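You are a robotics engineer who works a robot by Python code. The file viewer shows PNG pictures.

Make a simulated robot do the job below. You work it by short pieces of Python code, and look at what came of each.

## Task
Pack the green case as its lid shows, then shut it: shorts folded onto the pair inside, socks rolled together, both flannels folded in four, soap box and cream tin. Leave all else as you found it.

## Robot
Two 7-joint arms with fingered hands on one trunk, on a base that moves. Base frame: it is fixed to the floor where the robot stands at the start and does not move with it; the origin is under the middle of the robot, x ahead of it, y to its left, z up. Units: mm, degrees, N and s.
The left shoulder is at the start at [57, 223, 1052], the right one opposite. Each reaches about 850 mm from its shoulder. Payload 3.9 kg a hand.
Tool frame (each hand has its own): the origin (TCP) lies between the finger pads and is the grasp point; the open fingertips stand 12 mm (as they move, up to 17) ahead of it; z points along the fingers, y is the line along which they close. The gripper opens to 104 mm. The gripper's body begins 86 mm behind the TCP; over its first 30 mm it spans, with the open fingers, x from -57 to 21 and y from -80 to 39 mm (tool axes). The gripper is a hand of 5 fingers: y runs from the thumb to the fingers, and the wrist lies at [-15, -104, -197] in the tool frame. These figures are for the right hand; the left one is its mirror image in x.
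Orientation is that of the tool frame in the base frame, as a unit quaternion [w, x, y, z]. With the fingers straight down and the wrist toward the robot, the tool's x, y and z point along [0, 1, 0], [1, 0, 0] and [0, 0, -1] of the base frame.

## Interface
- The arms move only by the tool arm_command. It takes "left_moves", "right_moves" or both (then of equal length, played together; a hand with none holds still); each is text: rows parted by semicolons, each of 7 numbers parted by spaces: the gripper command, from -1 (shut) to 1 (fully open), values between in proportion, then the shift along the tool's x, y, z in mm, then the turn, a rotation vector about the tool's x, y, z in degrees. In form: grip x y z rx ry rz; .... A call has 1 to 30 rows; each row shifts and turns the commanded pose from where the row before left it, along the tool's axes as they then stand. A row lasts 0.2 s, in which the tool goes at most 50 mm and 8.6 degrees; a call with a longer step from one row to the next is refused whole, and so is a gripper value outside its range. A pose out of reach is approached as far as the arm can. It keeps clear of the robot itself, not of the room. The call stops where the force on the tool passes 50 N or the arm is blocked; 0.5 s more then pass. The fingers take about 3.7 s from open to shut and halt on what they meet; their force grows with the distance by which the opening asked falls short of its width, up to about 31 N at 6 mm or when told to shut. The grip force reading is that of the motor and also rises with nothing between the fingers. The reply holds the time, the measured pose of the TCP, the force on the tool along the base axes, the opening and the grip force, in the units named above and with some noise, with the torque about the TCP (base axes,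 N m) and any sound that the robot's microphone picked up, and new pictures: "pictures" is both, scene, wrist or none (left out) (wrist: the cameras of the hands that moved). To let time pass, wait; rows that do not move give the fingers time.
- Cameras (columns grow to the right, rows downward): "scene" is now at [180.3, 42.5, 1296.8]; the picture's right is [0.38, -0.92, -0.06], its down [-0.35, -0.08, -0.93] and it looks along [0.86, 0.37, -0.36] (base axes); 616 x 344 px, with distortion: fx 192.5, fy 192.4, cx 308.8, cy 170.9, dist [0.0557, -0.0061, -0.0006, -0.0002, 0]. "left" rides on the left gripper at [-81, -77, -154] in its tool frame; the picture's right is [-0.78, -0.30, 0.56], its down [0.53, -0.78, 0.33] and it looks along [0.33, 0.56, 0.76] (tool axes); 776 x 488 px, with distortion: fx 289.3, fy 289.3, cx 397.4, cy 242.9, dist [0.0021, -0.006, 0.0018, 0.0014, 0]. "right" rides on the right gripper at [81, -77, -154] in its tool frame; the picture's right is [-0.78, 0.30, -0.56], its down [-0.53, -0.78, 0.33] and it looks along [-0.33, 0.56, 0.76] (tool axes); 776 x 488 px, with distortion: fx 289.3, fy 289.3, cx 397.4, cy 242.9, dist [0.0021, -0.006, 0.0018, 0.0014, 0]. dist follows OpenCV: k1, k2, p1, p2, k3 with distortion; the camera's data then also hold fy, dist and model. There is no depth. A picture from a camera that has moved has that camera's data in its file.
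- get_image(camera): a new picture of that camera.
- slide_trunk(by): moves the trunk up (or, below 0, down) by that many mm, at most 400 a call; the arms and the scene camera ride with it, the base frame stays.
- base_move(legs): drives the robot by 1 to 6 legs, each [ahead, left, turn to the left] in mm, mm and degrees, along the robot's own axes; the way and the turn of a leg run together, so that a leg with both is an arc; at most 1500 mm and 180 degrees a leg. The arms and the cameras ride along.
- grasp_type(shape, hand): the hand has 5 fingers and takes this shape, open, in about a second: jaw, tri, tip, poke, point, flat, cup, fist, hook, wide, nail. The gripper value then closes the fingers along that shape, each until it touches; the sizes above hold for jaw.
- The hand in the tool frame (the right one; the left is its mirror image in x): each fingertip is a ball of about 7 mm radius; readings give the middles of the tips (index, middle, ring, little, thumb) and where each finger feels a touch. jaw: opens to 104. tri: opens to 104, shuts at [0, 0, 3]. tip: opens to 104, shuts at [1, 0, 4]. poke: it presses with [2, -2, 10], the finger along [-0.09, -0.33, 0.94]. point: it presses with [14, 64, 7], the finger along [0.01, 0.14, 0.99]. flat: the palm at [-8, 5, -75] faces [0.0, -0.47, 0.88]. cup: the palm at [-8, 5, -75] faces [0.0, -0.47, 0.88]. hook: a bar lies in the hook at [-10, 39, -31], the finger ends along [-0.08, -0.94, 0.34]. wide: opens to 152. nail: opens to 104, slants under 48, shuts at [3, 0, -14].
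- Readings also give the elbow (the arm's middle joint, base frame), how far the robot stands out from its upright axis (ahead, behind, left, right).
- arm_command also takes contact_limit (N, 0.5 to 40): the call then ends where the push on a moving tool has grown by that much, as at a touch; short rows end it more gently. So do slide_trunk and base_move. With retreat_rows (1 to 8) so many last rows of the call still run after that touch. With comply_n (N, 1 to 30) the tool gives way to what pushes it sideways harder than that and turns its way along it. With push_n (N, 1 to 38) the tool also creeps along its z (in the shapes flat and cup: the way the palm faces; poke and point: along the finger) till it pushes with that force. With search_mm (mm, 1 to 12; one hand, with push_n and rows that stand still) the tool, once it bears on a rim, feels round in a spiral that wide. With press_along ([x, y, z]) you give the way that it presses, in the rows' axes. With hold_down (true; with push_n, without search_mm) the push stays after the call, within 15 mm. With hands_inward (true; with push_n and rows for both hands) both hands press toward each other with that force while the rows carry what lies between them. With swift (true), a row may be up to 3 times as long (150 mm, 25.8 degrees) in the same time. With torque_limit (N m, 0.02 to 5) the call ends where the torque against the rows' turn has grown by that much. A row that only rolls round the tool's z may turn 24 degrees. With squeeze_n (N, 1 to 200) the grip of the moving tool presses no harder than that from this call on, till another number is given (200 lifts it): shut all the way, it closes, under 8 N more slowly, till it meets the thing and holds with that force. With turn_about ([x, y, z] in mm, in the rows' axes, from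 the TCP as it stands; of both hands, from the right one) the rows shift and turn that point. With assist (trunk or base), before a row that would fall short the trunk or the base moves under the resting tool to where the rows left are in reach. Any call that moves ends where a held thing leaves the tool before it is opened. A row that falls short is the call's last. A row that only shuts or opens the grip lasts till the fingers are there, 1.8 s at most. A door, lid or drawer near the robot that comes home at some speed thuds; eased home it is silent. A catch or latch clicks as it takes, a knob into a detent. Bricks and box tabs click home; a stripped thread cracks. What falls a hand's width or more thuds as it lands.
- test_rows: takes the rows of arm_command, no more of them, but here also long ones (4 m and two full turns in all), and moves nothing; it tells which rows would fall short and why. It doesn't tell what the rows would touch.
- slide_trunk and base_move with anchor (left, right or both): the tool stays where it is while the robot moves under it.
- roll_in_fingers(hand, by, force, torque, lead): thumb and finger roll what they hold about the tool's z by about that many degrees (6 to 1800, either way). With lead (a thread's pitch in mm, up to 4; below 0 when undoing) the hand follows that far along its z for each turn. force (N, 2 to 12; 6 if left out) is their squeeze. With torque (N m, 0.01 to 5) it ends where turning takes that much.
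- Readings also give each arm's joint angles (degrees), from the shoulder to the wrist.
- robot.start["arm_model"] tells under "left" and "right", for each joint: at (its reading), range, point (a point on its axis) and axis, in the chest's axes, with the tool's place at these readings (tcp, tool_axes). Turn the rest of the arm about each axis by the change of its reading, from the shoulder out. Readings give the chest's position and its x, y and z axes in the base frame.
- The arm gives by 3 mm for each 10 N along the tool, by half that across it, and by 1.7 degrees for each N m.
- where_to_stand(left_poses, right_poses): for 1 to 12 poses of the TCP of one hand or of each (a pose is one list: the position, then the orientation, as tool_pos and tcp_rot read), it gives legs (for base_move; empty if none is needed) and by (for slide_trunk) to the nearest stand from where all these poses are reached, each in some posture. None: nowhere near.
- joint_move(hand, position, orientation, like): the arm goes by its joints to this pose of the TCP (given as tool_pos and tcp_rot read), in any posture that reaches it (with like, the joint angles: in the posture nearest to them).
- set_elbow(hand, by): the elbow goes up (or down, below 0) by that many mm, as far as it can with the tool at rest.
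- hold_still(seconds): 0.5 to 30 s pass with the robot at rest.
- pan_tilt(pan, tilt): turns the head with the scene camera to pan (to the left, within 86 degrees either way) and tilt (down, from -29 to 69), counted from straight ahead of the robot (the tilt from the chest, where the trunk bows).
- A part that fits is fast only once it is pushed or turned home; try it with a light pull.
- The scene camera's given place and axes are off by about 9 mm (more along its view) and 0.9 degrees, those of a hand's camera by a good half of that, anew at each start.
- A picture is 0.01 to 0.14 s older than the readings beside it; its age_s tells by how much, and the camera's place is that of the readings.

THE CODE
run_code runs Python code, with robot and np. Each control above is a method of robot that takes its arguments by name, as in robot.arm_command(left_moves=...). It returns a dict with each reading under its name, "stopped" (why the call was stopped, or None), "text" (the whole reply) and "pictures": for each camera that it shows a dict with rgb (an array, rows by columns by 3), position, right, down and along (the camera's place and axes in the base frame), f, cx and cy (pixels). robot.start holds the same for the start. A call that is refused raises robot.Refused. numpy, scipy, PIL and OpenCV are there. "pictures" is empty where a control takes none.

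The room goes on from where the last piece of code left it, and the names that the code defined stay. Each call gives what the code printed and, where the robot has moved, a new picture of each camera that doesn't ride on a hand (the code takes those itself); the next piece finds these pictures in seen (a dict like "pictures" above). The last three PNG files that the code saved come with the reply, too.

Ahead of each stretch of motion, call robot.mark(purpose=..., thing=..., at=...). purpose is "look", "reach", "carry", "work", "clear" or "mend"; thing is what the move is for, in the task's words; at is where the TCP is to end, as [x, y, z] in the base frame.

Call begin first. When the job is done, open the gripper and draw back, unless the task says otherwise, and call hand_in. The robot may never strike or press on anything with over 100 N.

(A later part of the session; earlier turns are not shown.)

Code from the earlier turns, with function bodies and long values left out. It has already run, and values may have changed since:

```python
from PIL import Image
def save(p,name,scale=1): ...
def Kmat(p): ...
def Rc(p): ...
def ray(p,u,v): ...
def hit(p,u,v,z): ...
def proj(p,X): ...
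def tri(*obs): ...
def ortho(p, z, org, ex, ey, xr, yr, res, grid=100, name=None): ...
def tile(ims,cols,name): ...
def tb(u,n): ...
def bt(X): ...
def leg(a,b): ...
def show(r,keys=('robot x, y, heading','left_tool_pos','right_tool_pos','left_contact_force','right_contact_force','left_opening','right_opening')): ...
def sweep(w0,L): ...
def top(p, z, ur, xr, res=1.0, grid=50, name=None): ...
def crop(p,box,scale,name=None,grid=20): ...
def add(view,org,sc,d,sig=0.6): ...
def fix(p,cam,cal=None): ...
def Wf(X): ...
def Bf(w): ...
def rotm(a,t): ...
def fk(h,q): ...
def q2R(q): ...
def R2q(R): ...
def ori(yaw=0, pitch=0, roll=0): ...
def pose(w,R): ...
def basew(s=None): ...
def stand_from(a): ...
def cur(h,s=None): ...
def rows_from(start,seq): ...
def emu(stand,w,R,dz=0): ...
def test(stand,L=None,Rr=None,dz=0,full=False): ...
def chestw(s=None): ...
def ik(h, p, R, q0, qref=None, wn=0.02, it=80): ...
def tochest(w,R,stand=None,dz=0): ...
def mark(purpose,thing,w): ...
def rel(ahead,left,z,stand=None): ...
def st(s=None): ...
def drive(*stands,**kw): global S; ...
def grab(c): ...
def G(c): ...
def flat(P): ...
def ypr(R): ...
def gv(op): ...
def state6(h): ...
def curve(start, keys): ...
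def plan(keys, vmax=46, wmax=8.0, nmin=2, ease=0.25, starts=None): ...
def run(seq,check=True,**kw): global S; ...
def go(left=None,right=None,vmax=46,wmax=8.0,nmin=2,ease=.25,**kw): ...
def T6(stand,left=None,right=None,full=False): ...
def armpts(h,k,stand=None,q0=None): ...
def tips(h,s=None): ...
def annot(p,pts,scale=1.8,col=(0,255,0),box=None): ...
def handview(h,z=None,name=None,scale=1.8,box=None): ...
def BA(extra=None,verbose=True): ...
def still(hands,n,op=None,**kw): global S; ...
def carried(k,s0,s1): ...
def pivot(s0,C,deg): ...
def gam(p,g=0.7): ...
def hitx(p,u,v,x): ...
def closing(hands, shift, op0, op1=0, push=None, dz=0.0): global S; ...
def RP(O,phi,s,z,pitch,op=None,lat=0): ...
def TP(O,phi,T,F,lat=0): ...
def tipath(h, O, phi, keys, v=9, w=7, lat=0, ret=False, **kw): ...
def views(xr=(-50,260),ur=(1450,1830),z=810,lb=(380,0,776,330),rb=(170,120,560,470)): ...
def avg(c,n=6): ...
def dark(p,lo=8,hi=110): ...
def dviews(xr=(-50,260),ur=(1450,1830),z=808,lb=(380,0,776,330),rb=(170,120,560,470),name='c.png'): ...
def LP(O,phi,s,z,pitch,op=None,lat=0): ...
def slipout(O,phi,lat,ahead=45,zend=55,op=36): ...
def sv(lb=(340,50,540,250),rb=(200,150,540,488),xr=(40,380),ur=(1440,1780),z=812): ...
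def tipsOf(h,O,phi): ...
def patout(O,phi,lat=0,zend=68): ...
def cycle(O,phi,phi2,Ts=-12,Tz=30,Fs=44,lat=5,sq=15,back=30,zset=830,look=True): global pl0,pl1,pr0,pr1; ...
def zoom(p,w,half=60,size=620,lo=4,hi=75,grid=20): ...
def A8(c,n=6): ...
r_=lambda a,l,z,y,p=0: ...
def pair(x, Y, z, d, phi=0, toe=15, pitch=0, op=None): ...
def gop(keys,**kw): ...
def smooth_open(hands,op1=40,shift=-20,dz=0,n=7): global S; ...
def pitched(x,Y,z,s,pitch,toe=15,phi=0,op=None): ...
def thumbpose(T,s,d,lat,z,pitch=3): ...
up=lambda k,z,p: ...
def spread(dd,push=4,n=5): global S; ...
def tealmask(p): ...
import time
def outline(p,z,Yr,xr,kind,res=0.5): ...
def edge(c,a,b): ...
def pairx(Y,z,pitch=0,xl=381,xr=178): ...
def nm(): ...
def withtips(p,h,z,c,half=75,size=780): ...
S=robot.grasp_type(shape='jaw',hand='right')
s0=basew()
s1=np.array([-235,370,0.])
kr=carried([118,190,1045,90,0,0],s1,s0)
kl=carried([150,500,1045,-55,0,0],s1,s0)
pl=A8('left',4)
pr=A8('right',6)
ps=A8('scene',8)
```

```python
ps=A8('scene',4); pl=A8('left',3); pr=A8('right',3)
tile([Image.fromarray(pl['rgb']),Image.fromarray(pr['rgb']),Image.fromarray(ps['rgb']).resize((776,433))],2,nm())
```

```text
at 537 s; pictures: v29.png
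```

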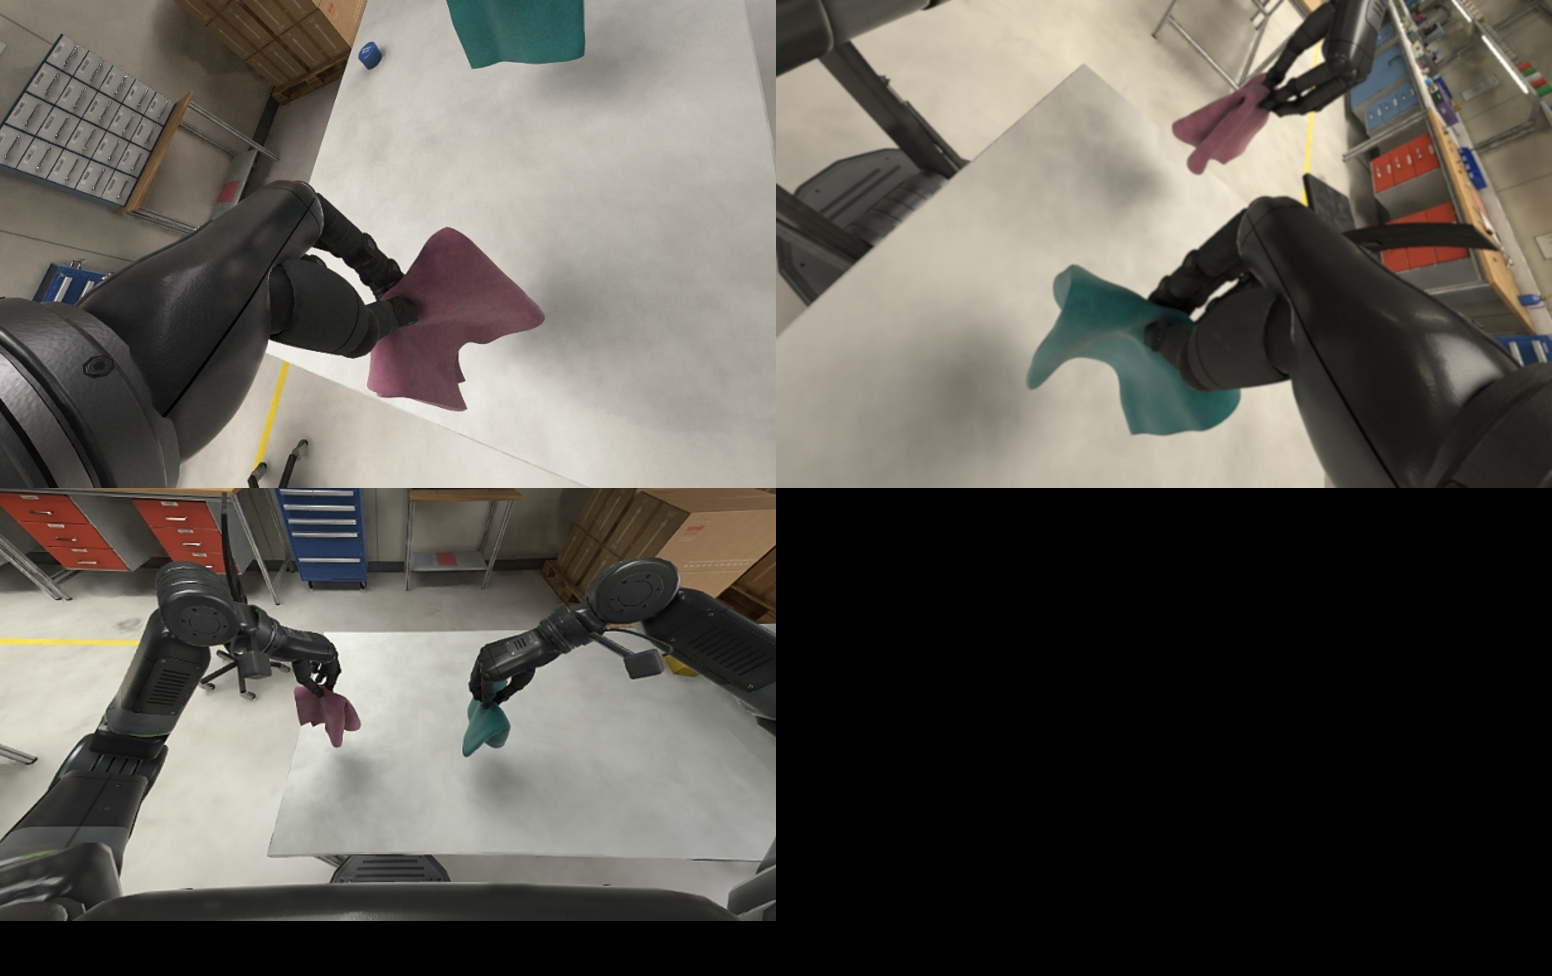

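```python
mark('carry','both flannels',[118,190,1041])
drive([-235,370,0]); print(S['stopped']); st()
ps=A8('scene',4); pl=A8('left',3); pr=A8('right',3)
tile([Image.fromarray(pl['rgb']),Image.fromarray(pr['rgb']),Image.fromarray(ps['rgb']).resize((776,433))],2,nm())
```

```text
None
t 544.4 stopped: None base [-235.9  380.5   -0.1] chest [-256.4  378.4 1191.8] trunk [-306.0, 85.0]
  left [ 154.6  508.5 1041.2] ypr [-55.3  -0.5  -0.1] F [ 0.7 -0.  -0.6] open 0.0 gf 30.9 q [52, 38, -28, 125, 73, -97, 7] elb [  -3.  795. 1035.]
  right [ 120.4  198.  1040.6] ypr [89.7 -0.4 -0. ] F [ 0.4 -0.1  0. ] open 0.0 gf 31.3 q [74, 62, -59, 118, 111, -77, -35] elb [ -53. -126. 1150.]
  + stops so far : 1
at 545 s; pictures: scene, v30.png
```

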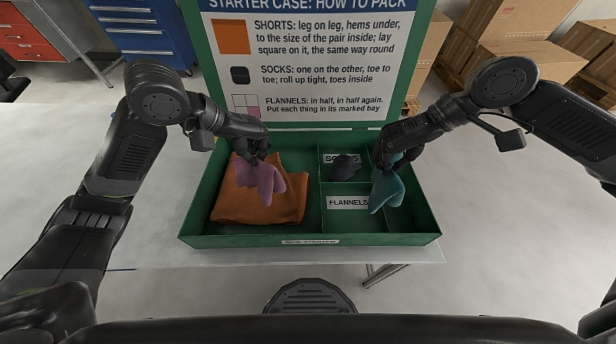

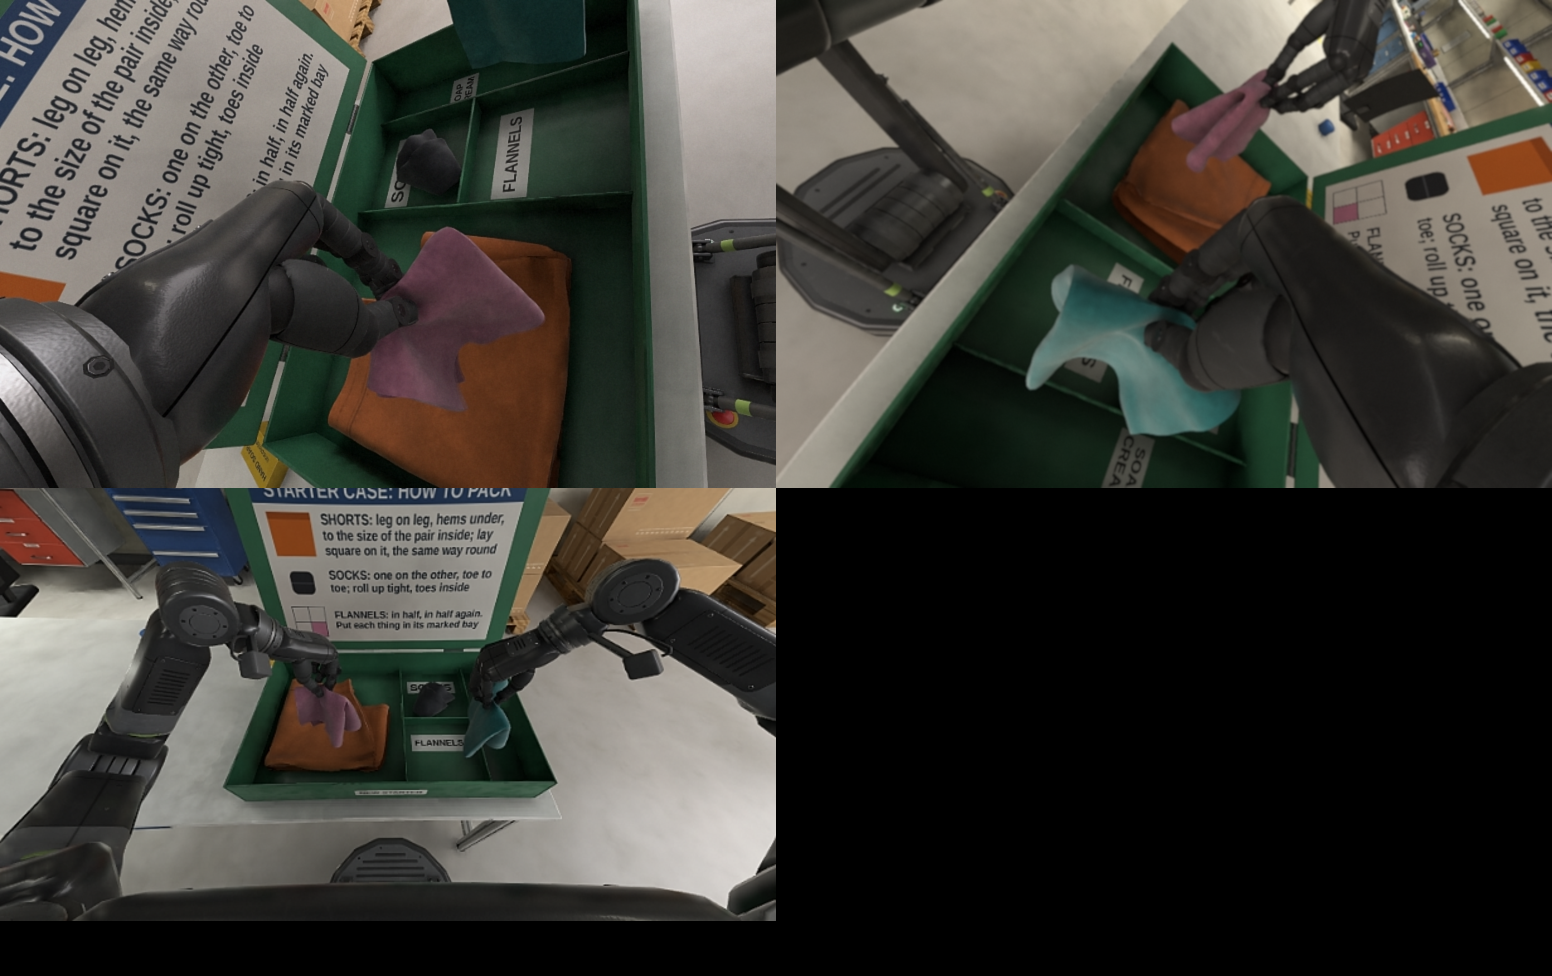

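```python
a=top(dark(pl,4,120),838,(20,420),(-20,460),0.6,50); b=top(dark(pl,4,120),898,(20,420),(-20,460),0.6,50)
tile([a,b],2,nm())
a=top(dark(ps,4,160),838,(0,760),(-20,460),0.8,50); b=top(dark(ps,4,160),898,(0,760),(-20,460),0.8,50)
tile([a,b],2,nm())
tile([crop(dark(pl,4,140),(420,0,640,110),5,grid=20),crop(dark(ps,4,200),(440,160,540,280),6,grid=20)],2,nm())
```

```text
at 545 s; pictures: v31.png, v32.png
```

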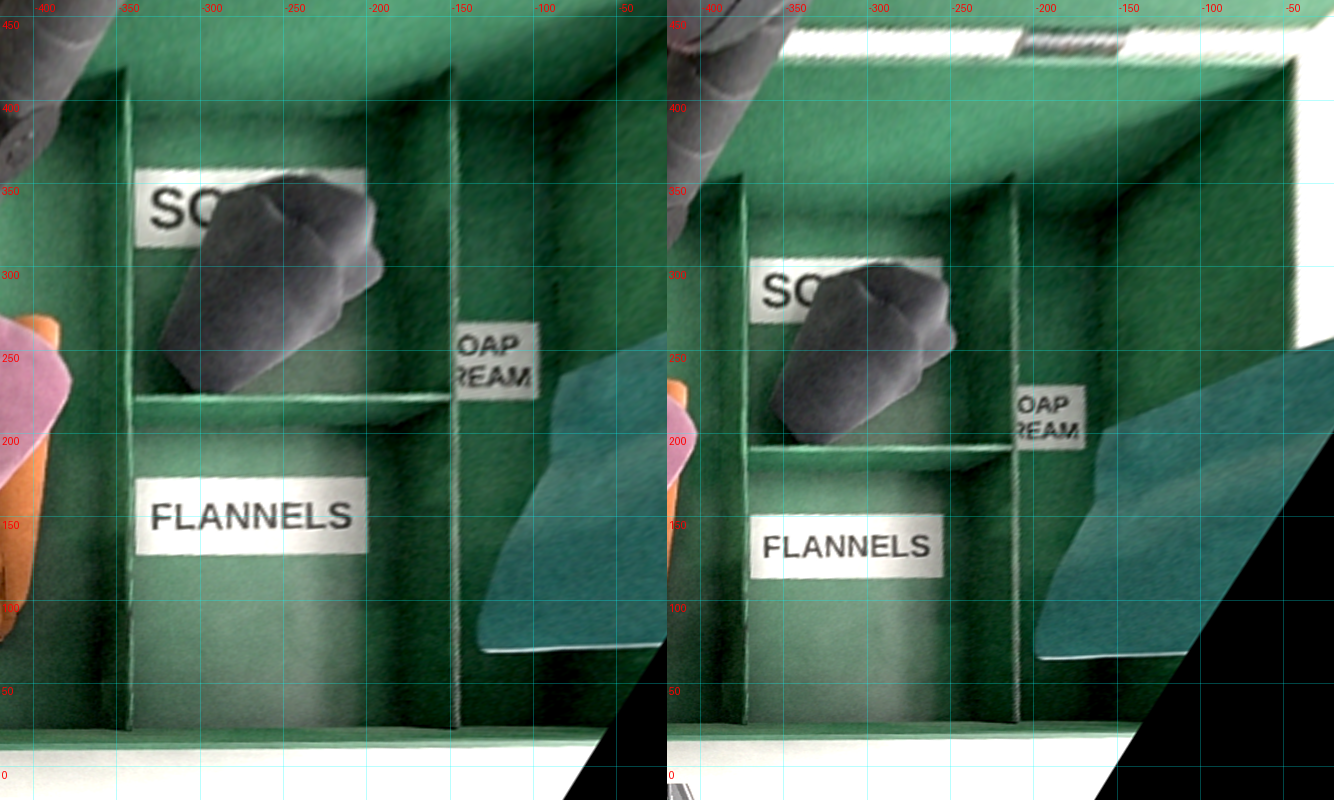

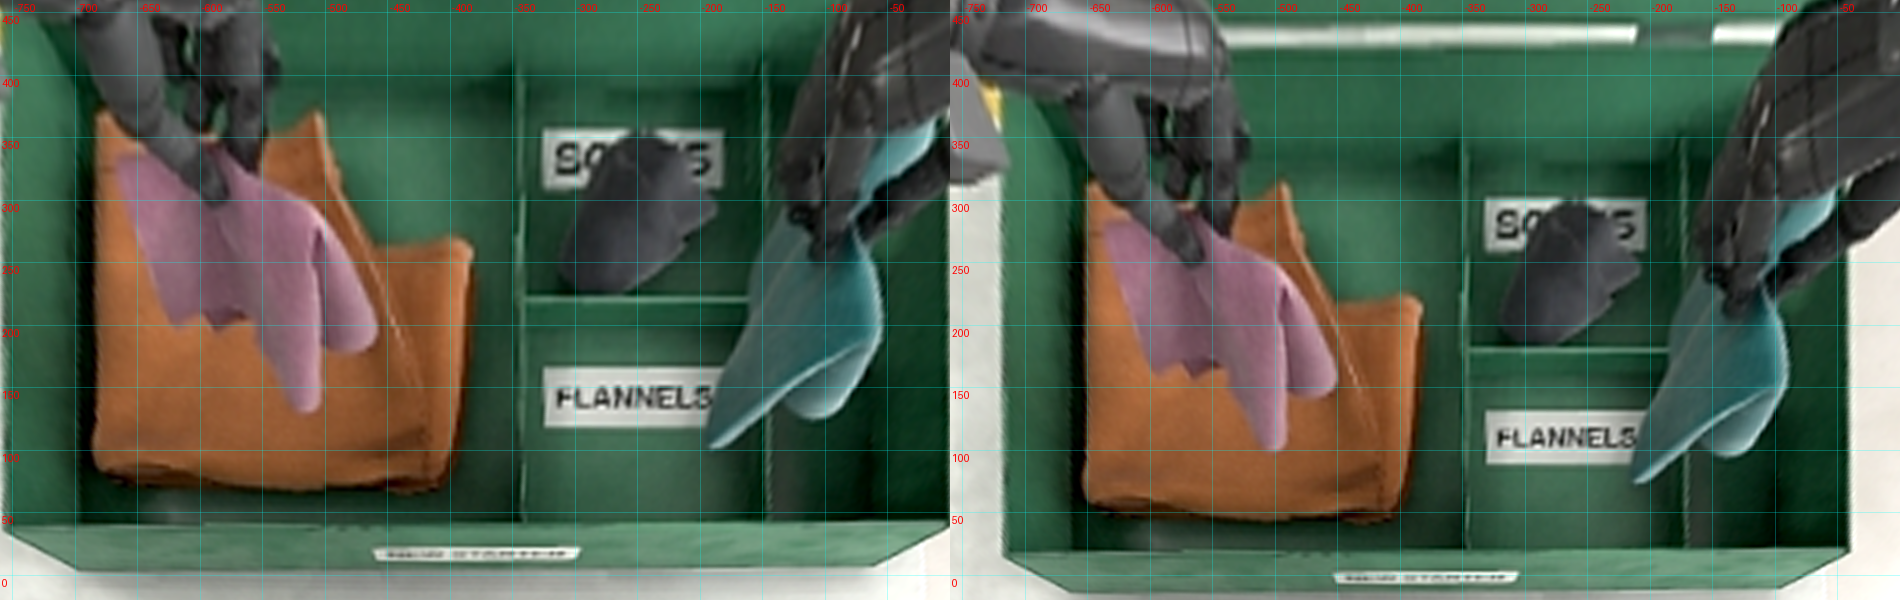

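```python
K=[[120,160,965,90,-42,0],[120,175,915,90,-42,0],[120,240,880,90,-38,0],[120,292,835,90,-28,0]]
print(T6(None,None,K,True))
for k in K: print(armpts('right',k))
print(Wf(tri((pl,583,60),(ps,466,268))[0]) if isinstance(tri((pl,583,60),(ps,466,268)),tuple) else Wf(tri((pl,583,60),(ps,466,268))))
```

```text
every row is in reach
(array([  81.,   45.,  -79.,  118.,   83., -101.,  -18.]), np.float64(0.0), array([[  23.,  -65., 1149.],
       [ 135.,  214., 1181.],
       [ 135.,  210., 1127.]]))
(array([ 76.,  43., -82., 117.,  77., -97., -17.]), np.float64(0.0), array([[  27.,  -54., 1123.],
       [ 135.,  229., 1131.],
       [ 135.,  225., 1077.]]))
(array([ 73.,  34., -85., 112.,  73., -92., -12.]), np.float64(0.0), array([[  51.,  -12., 1101.],
       [ 135.,  279., 1100.],
       [ 135.,  278., 1045.]]))
(array([ 66.,  31., -84., 109.,  69., -81., -14.]), np.float64(0.0), array([[  46.,    3., 1067.],
       [ 135.,  292., 1058.],
       [ 135.,  301., 1004.]]))
[  89.5 -439.3  286.2]
at 545 s; pictures: scene
```

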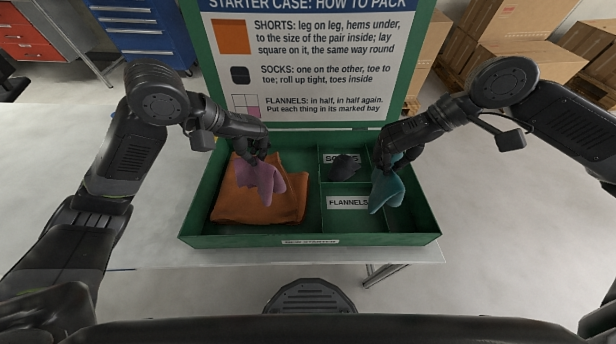

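```python
for o in [((pl,583,58),(ps,370,213),(pr,254,387)),((ps,394,206),(pr,298,267))]:
    X,e=tri(*o); print(Wf(X).round(),e.round(1))
mark('carry','teal flannel',[122,292,835])
ok=go(right=[[122,165,968,90,-42,0]],vmax=30,wmax=6); st()
def look3():
    global ps,pl,pr
    ps=A8('scene',4); pl=A8('left',3); pr=A8('right',3)
look3()
tile([Image.fromarray(dark(pl,4,200)['rgb']),Image.fromarray(dark(pr,4,200)['rgb']),crop(dark(ps,4,200),(280,110,480,260),3.8,grid=20)],2,nm())
```

```text
[ 92. 162. 852.] [23.  32.6 28.4]
[  53.  196. 1009.] [12.2 12.2]
t 547.6 stopped: None base [-235.9  380.5   -0.1] chest [-256.   378.5 1191.8] trunk [-306.0, 85.0]
  left [ 154.9  508.4 1041.2] ypr [-55.3  -0.5  -0.1] F [ 0.4  0.  -0.6] open 0.0 gf 30.9 q [52, 38, -28, 125, 73, -97, 7] elb [  -3.  795. 1035.]
  right [121.8 164.9 967.8] ypr [ 90.  -41.8   0.2] F [ 0.1  1.5 -1.1] open 0.0 gf 31.0 q [80, 45, -78, 118, 84, -102, -18] elb [  25.  -61. 1147.]
  + right joints allow a turn about the tool's z of : [170.0, -170.0]
  + stops so far : 1
at 548 s; pictures: scene, v34.png
```

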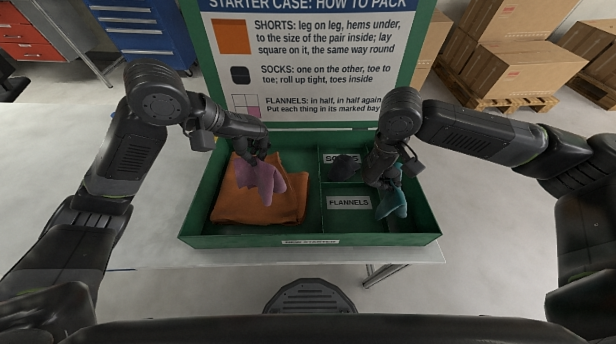

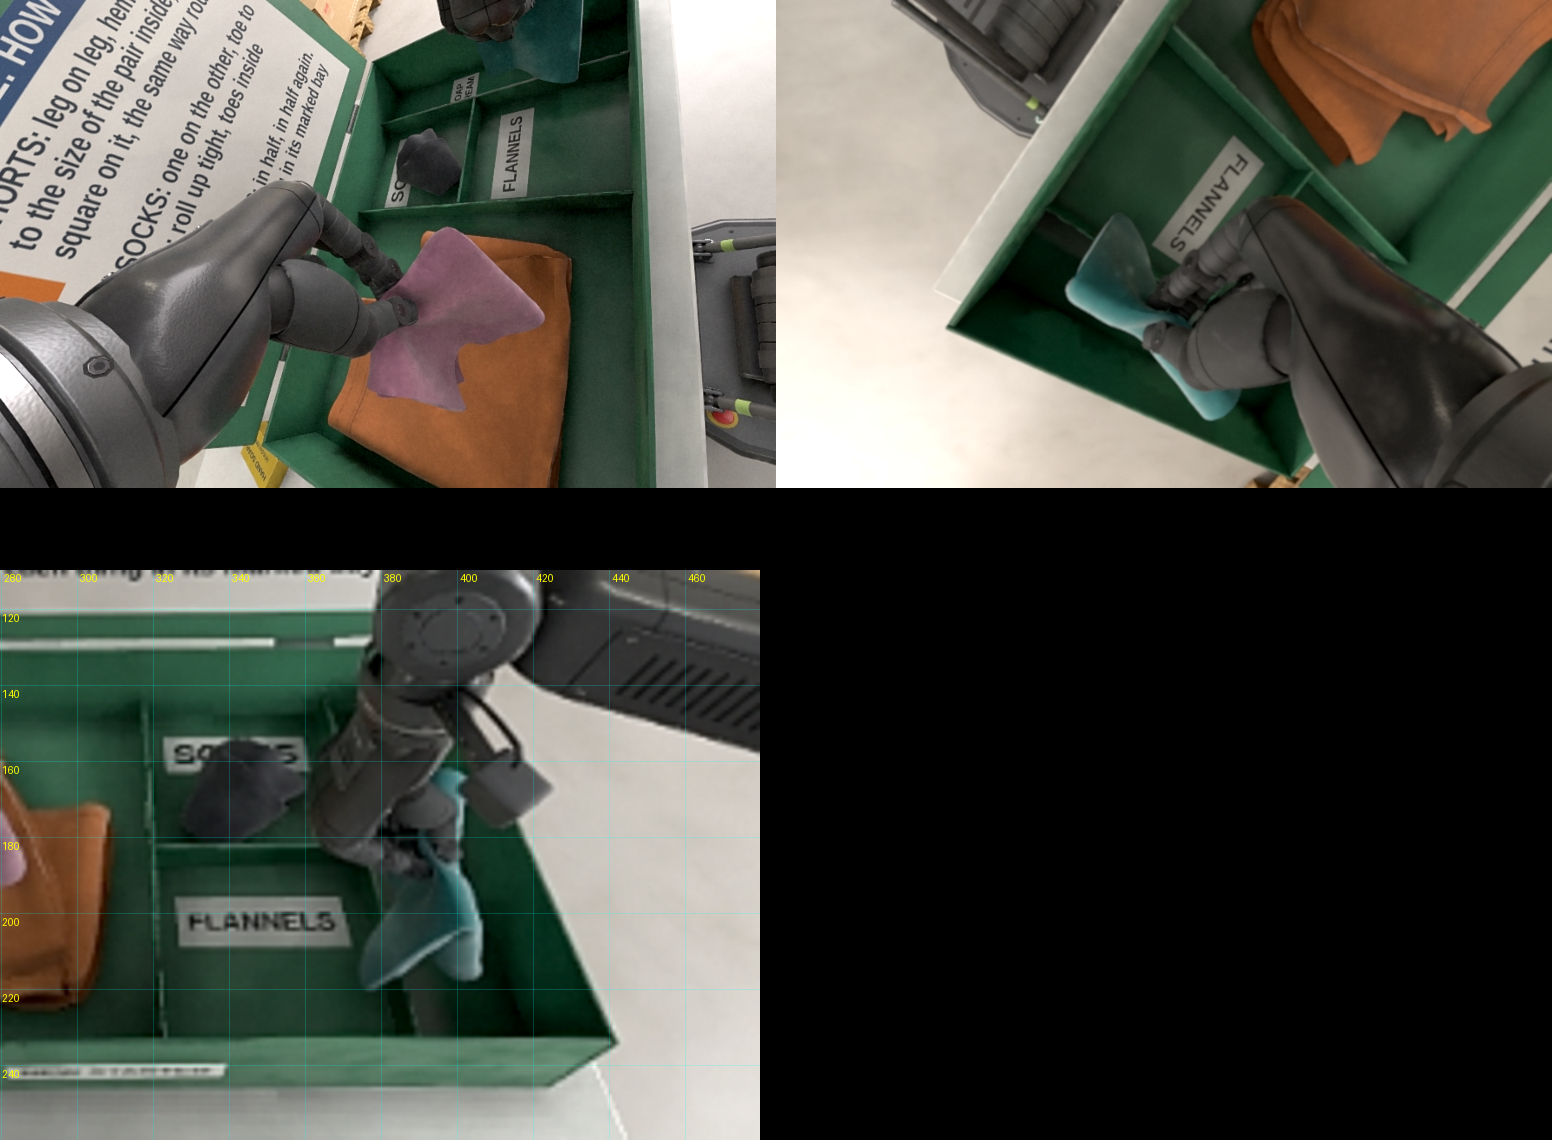

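```python
for o in [((pl,576,80),(ps,375.5,219),(pr,341,213)),((pl,576,80),(pr,341,213)),((ps,404,217),(pr,291,292))]:
    X,e=tri(*o); print(Wf(X).round(),e.round(1))
tile([crop(dark(pl,4,110),(430,0,640,130),4.4,grid=20),crop(dark(pr,4,220),(260,180,500,440),3.4,grid=20)],2,nm())
```

```text
[ 79. 181. 848.] [1.2 1.  0.7]
[ 78. 180. 847.] [0.7 0.7]
[ 85.  94. 852.] [2.9 2.9]
at 548 s; pictures: v35.png
```

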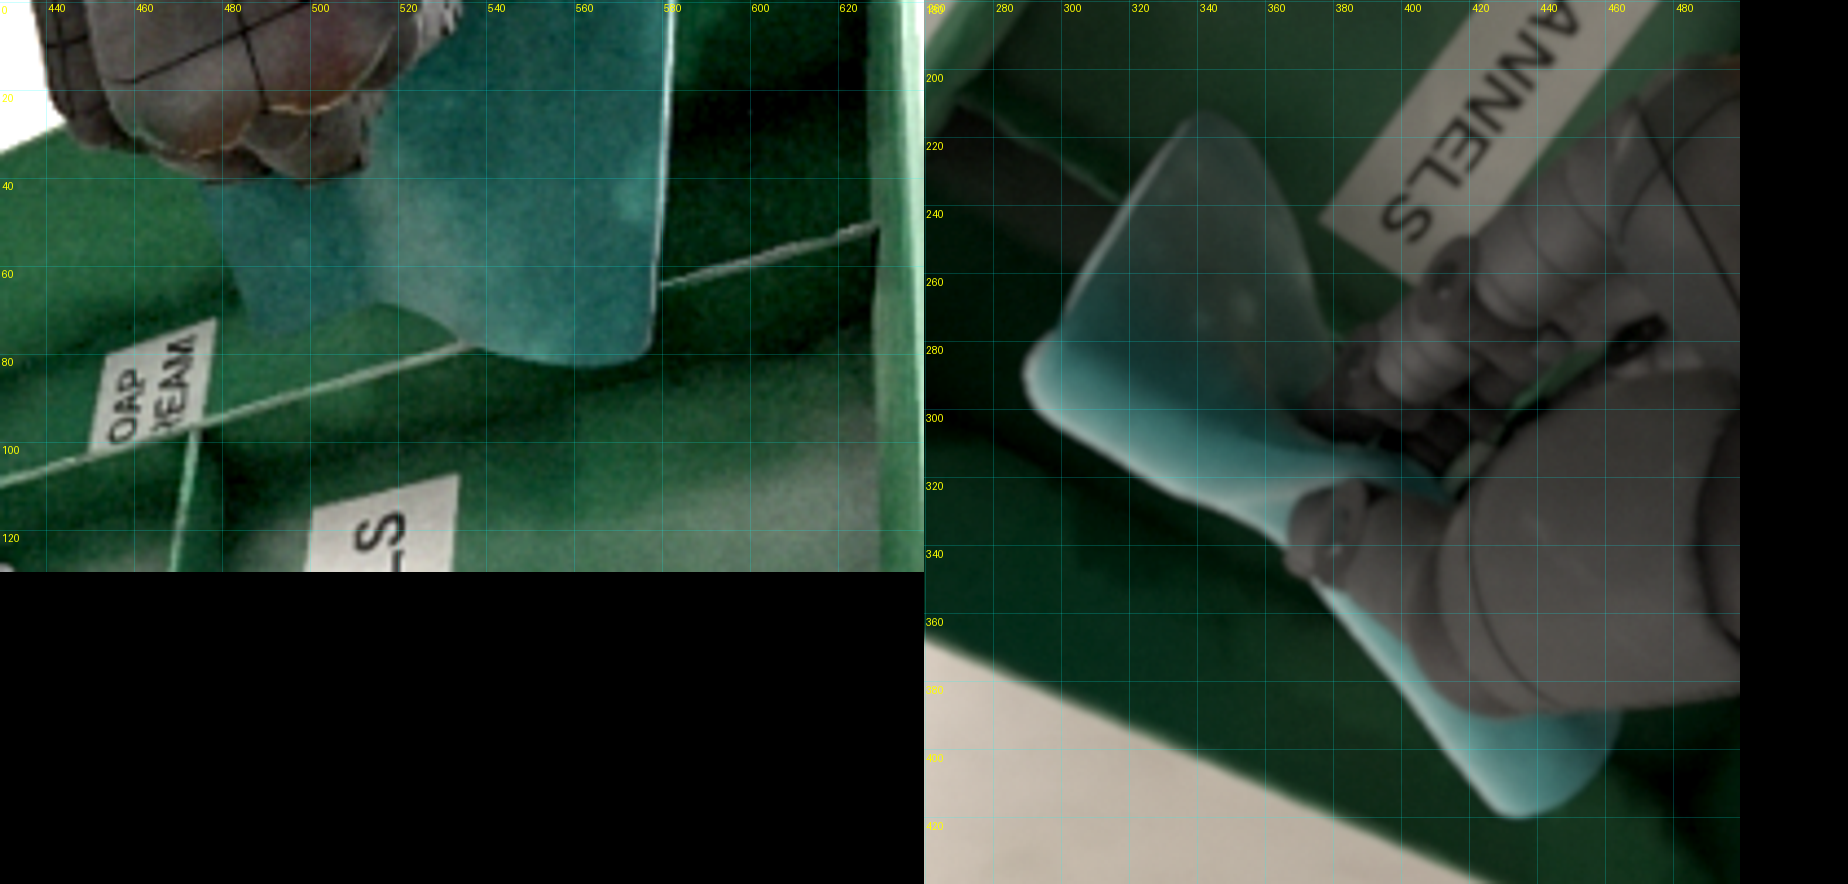

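```python
ok=go(right=[[123,165,928,90,-44,0],[123,205,918,90,-44,0],[123,252,888,90,-42,0]],vmax=22,wmax=6); st()
look3()
tile([crop(dark(pl,4,130),(420,0,660,220),3.6,grid=20),crop(dark(pr,4,220),(230,170,530,450),2.8,grid=20),crop(dark(ps,4,200),(300,130,440,250),6,grid=20)],2,nm())
```

```text
t 551.2 stopped: None base [-235.9  380.5   -0.1] chest [-255.8  379.1 1191. ] trunk [-306.0, 85.0]
  left [ 154.8  508.9 1041.1] ypr [-55.3  -0.4  -0.2] F [ 0.7  0.1 -0.3] open 0.0 gf 30.7 q [52, 38, -28, 125, 73, -97, 7] elb [  -3.  795. 1034.]
  right [123.1 251.4 887.4] ypr [ 90.3 -42.1  -0.1] F [-0.   1.4 -1.1] open 0.0 gf 30.7 q [74, 30, -85, 110, 73, -97, -10] elb [  64.   12. 1101.]
  + right joints allow a turn about the tool's z of : [170.0, -170.0]
  + stops so far : 1
at 551 s; pictures: scene, v36.png
```

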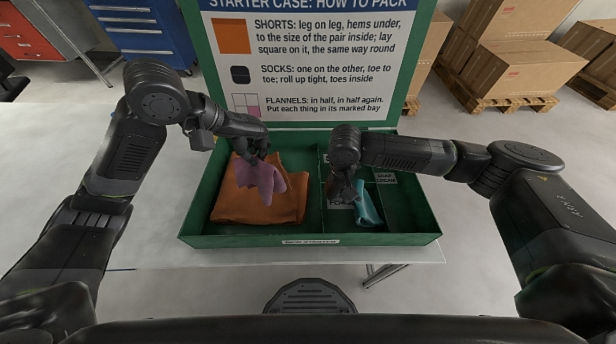

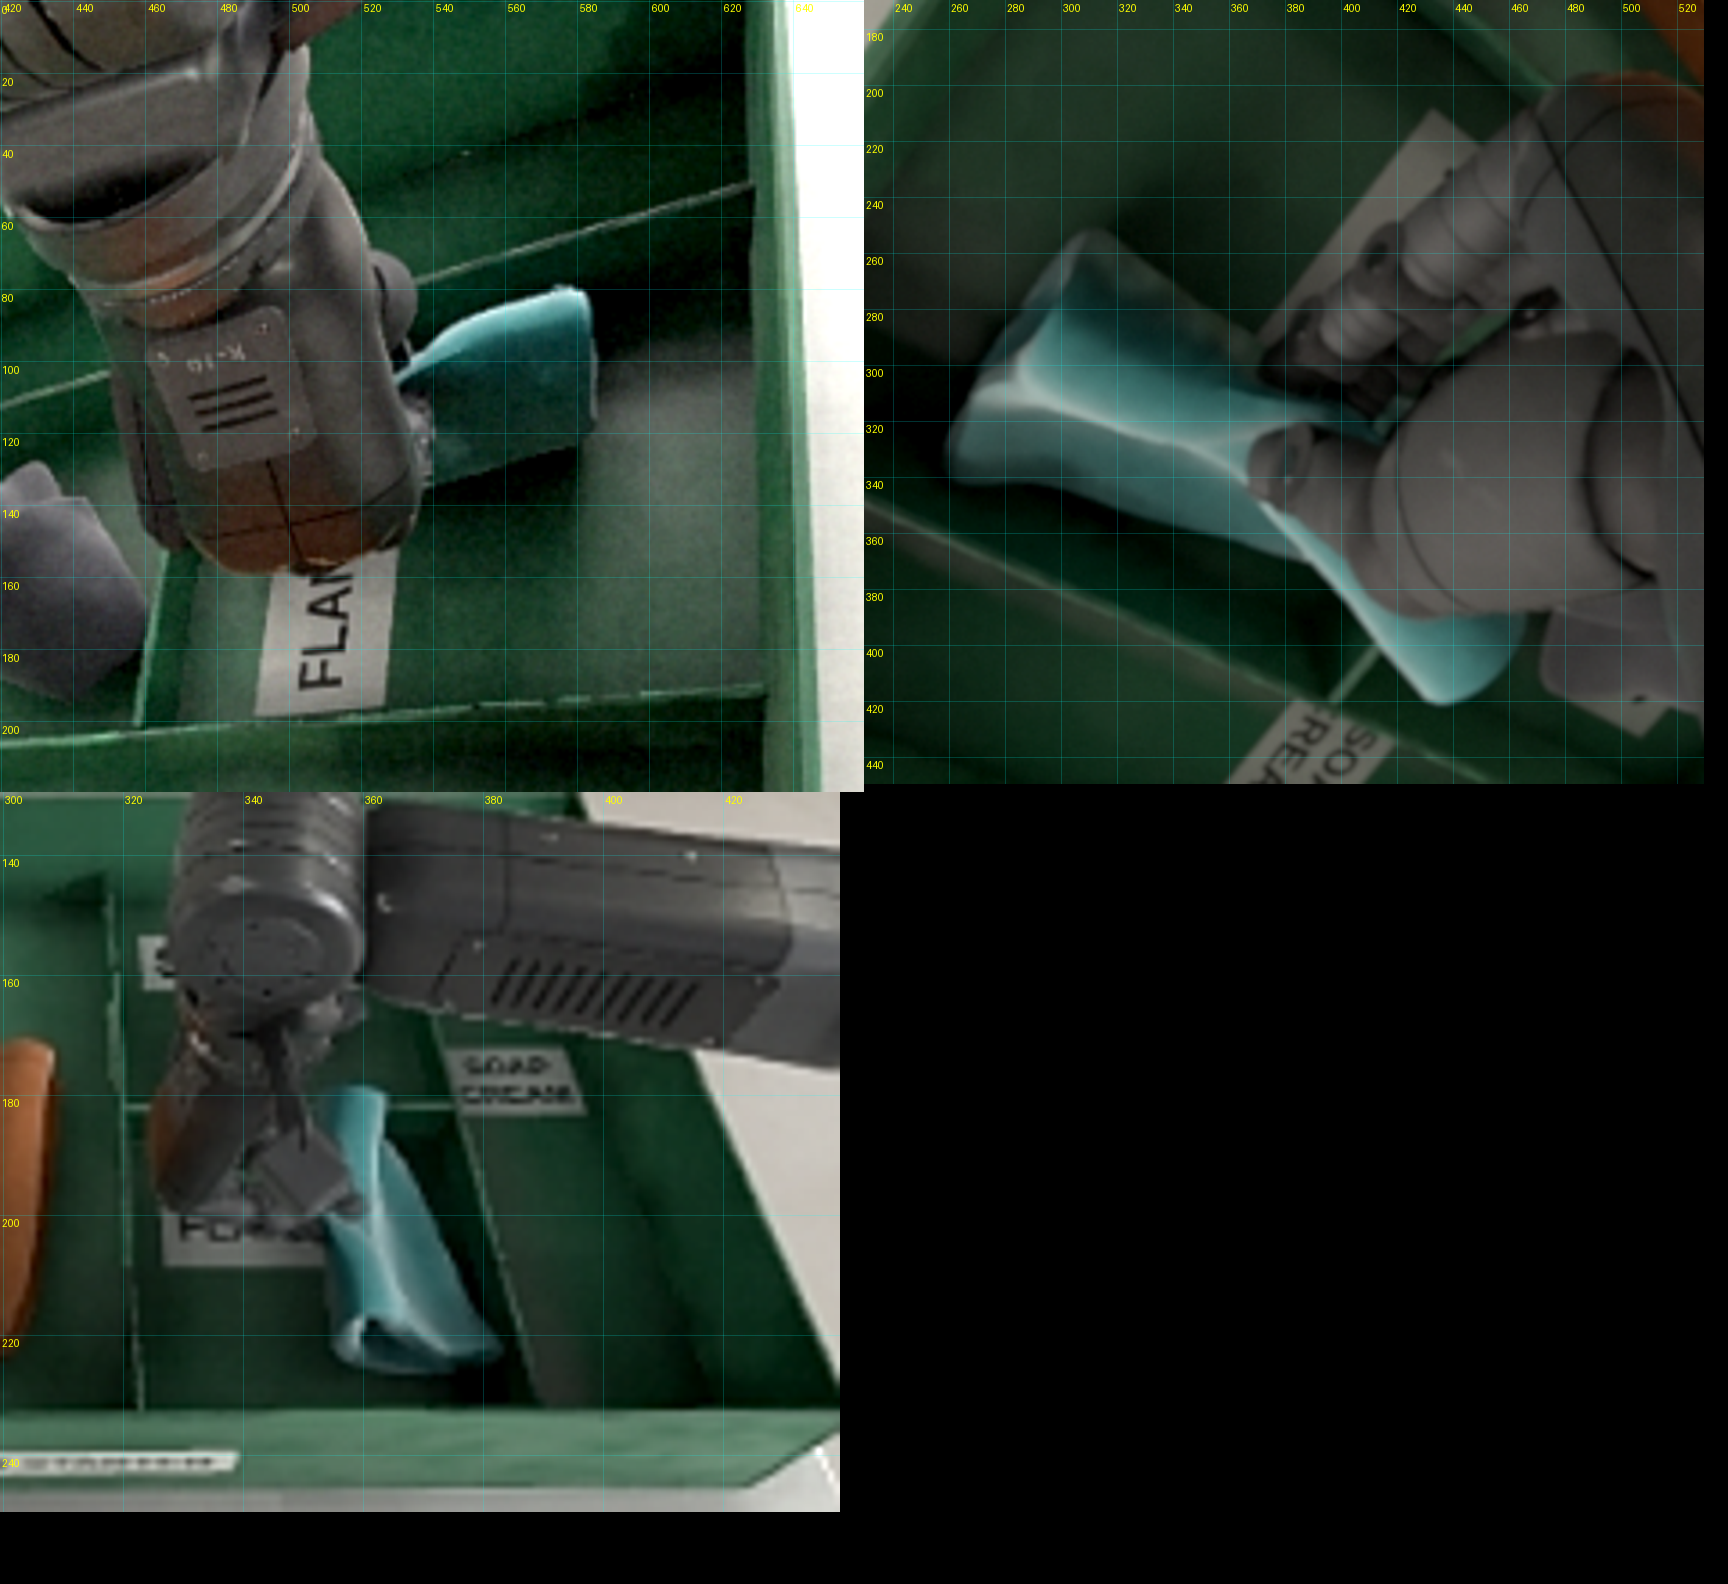

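```python
ok=go(right=[[125,280,860,90,-36,0],[126,294,835,90,-28,0]],vmax=18,wmax=6,contact_limit=6); st(); print(tips('right').round())
look3()
tile([crop(dark(pl,4,130),(420,0,660,220),3.6,grid=20),crop(dark(pr,4,220),(200,170,530,480),2.5,grid=20),crop(dark(ps,4,200),(300,130,440,250),6,grid=20),top(dark(pr,4,200),815,(130,360),(0,240),0.35,50)],2,nm())
```

```text
t 554.3 stopped: None base [-235.9  380.5   -0.1] chest [-255.9  379.  1191. ] trunk [-306.0, 85.0]
  left [ 154.9  508.8 1041.1] ypr [-55.3  -0.4  -0.2] F [ 0.6  0.3 -0.6] open 0.0 gf 31.2 q [52, 38, -28, 125, 73, -97, 7] elb [  -3.  795. 1034.]
  right [126.3 292.9 835.8] ypr [ 90. -28.   0.] F [0.1 0.2 0. ] open 0.0 gf 31.0 q [66, 31, -83, 108, 69, -82, -15] elb [  46.    6. 1065.]
  + right joints allow a turn about the tool's z of : [80.0, -170.0]
  + stops so far : 1
[[120. 292. 832.]
 [136. 293. 830.]
 [154. 293. 836.]
 [169. 300. 846.]
 [126. 278. 839.]]
at 554 s; pictures: scene, v37.png
```

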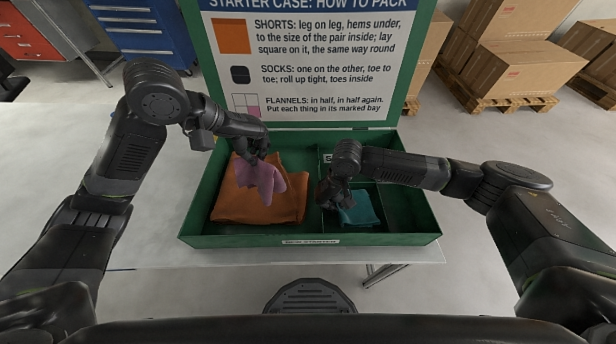

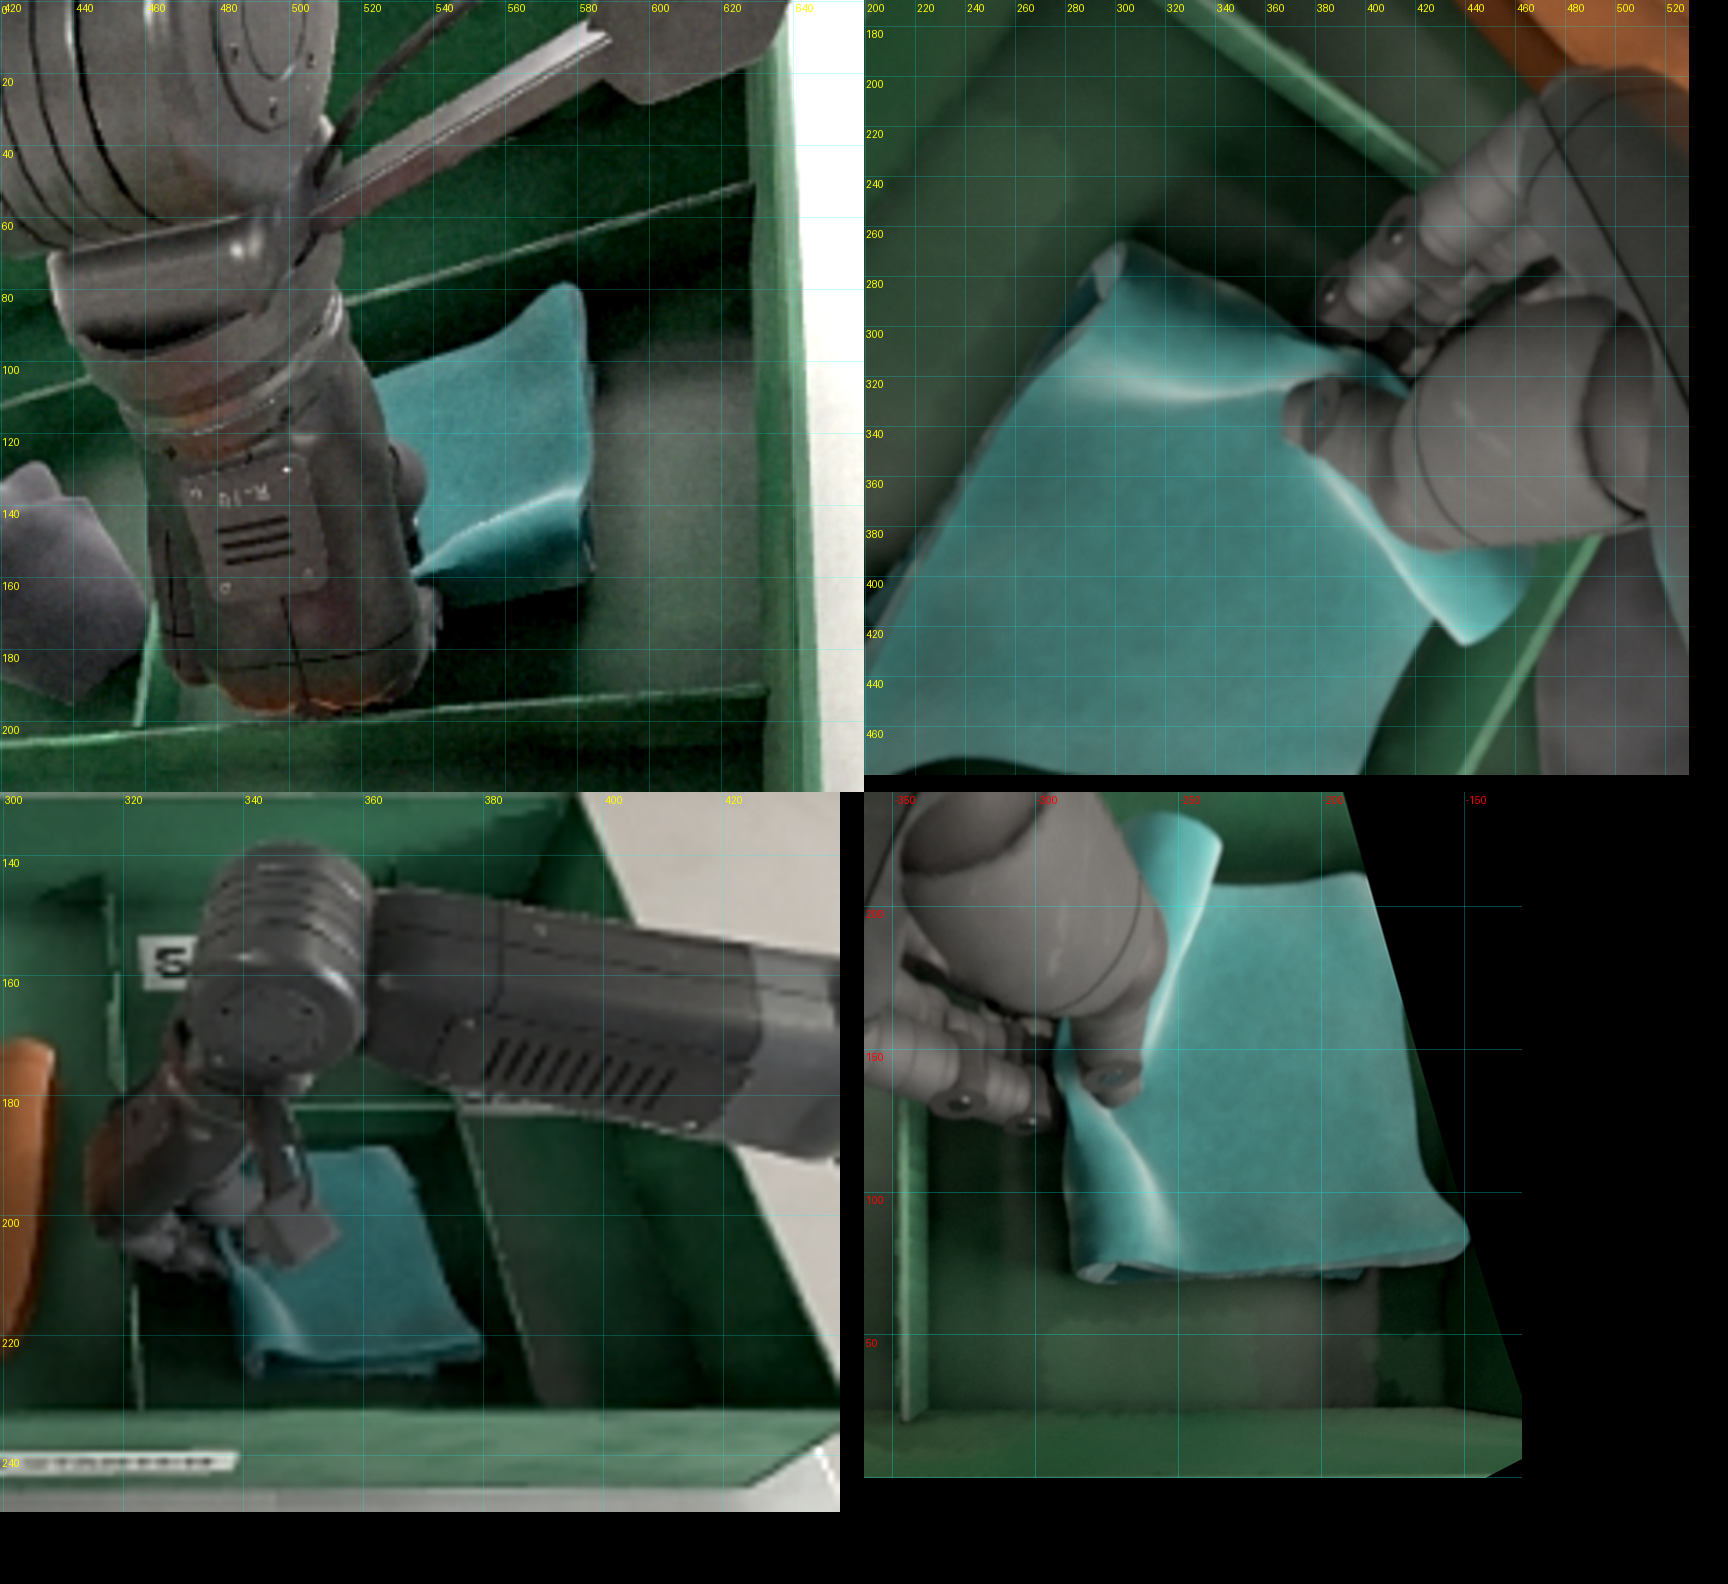

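```python
mark('clear','teal flannel',[126,335,885])
smooth_open(['right'],26,-5,-5,5); st(); 
ok=go(right=[[126,315,862,90,-28,0],[126,335,890,90,-26,0]],vmax=18,wmax=6); st(); print(tips('right').round())
look3()
tile([crop(dark(pl,4,130),(420,0,660,220),3.6,grid=20),crop(dark(pr,4,220),(200,170,530,480),2.5,grid=20),crop(dark(ps,4,200),(300,130,440,250),6,grid=20),top(dark(pr,4,200),815,(130,360),(0,240),0.35,50)],2,nm())
```

```text
t 555.8 stopped: None base [-235.9  380.6   -0.1] chest [-256.4  377.9 1191. ] trunk [-306.0, 85.0]
  left [ 154.4  508.  1041.3] ypr [-55.3  -0.5  -0.1] F [ 0.8  0.4 -0.5] open 0.0 gf 31.1 q [52, 38, -28, 125, 73, -97, 7] elb [  -3.  795. 1034.]
  right [126.8 289.1 843.6] ypr [ 89.6 -27.4  -0.4] F [ 0.1 -5.6  6.5] open 29.7 gf 0.1 q [66, 32, -82, 109, 70, -82, -15] elb [  45.   -1. 1068.]
  + right_touch : [None, [-11.2, 55.2, -24.8], None, None, None]
  + right joints allow a turn about the tool's z of : [80.0, -170.0]
  + stops so far : 1
t 557.5 stopped: None base [-235.9  380.5   -0.1] chest [-256.1  379.2 1192.6] trunk [-306.0, 85.0]
  left [ 155.   509.1 1041. ] ypr [-55.3  -0.4  -0.2] F [ 0.2 -0.  -0.3] open 0.0 gf 30.9 q [52, 38, -28, 125, 73, -97, 7] elb [  -4.  795. 1035.]
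  right [125.7 338.4 888.1] ypr [ 90.2 -26.7   0.5] F [ 0.2  0.7 -0.7] open 26.7 gf 0.1 q [70, 24, -80, 107, 74, -86, -10] elb [  70.   39. 1085.]
  + right joints allow a turn about the tool's z of : [170.0, -110.0]
  + stops so far : 1
[[119. 355. 875.]
 [137. 355. 876.]
 [152. 356. 878.]
 [169. 365. 890.]
 [126. 318. 894.]]
at 558 s; pictures: scene, v38.png
```

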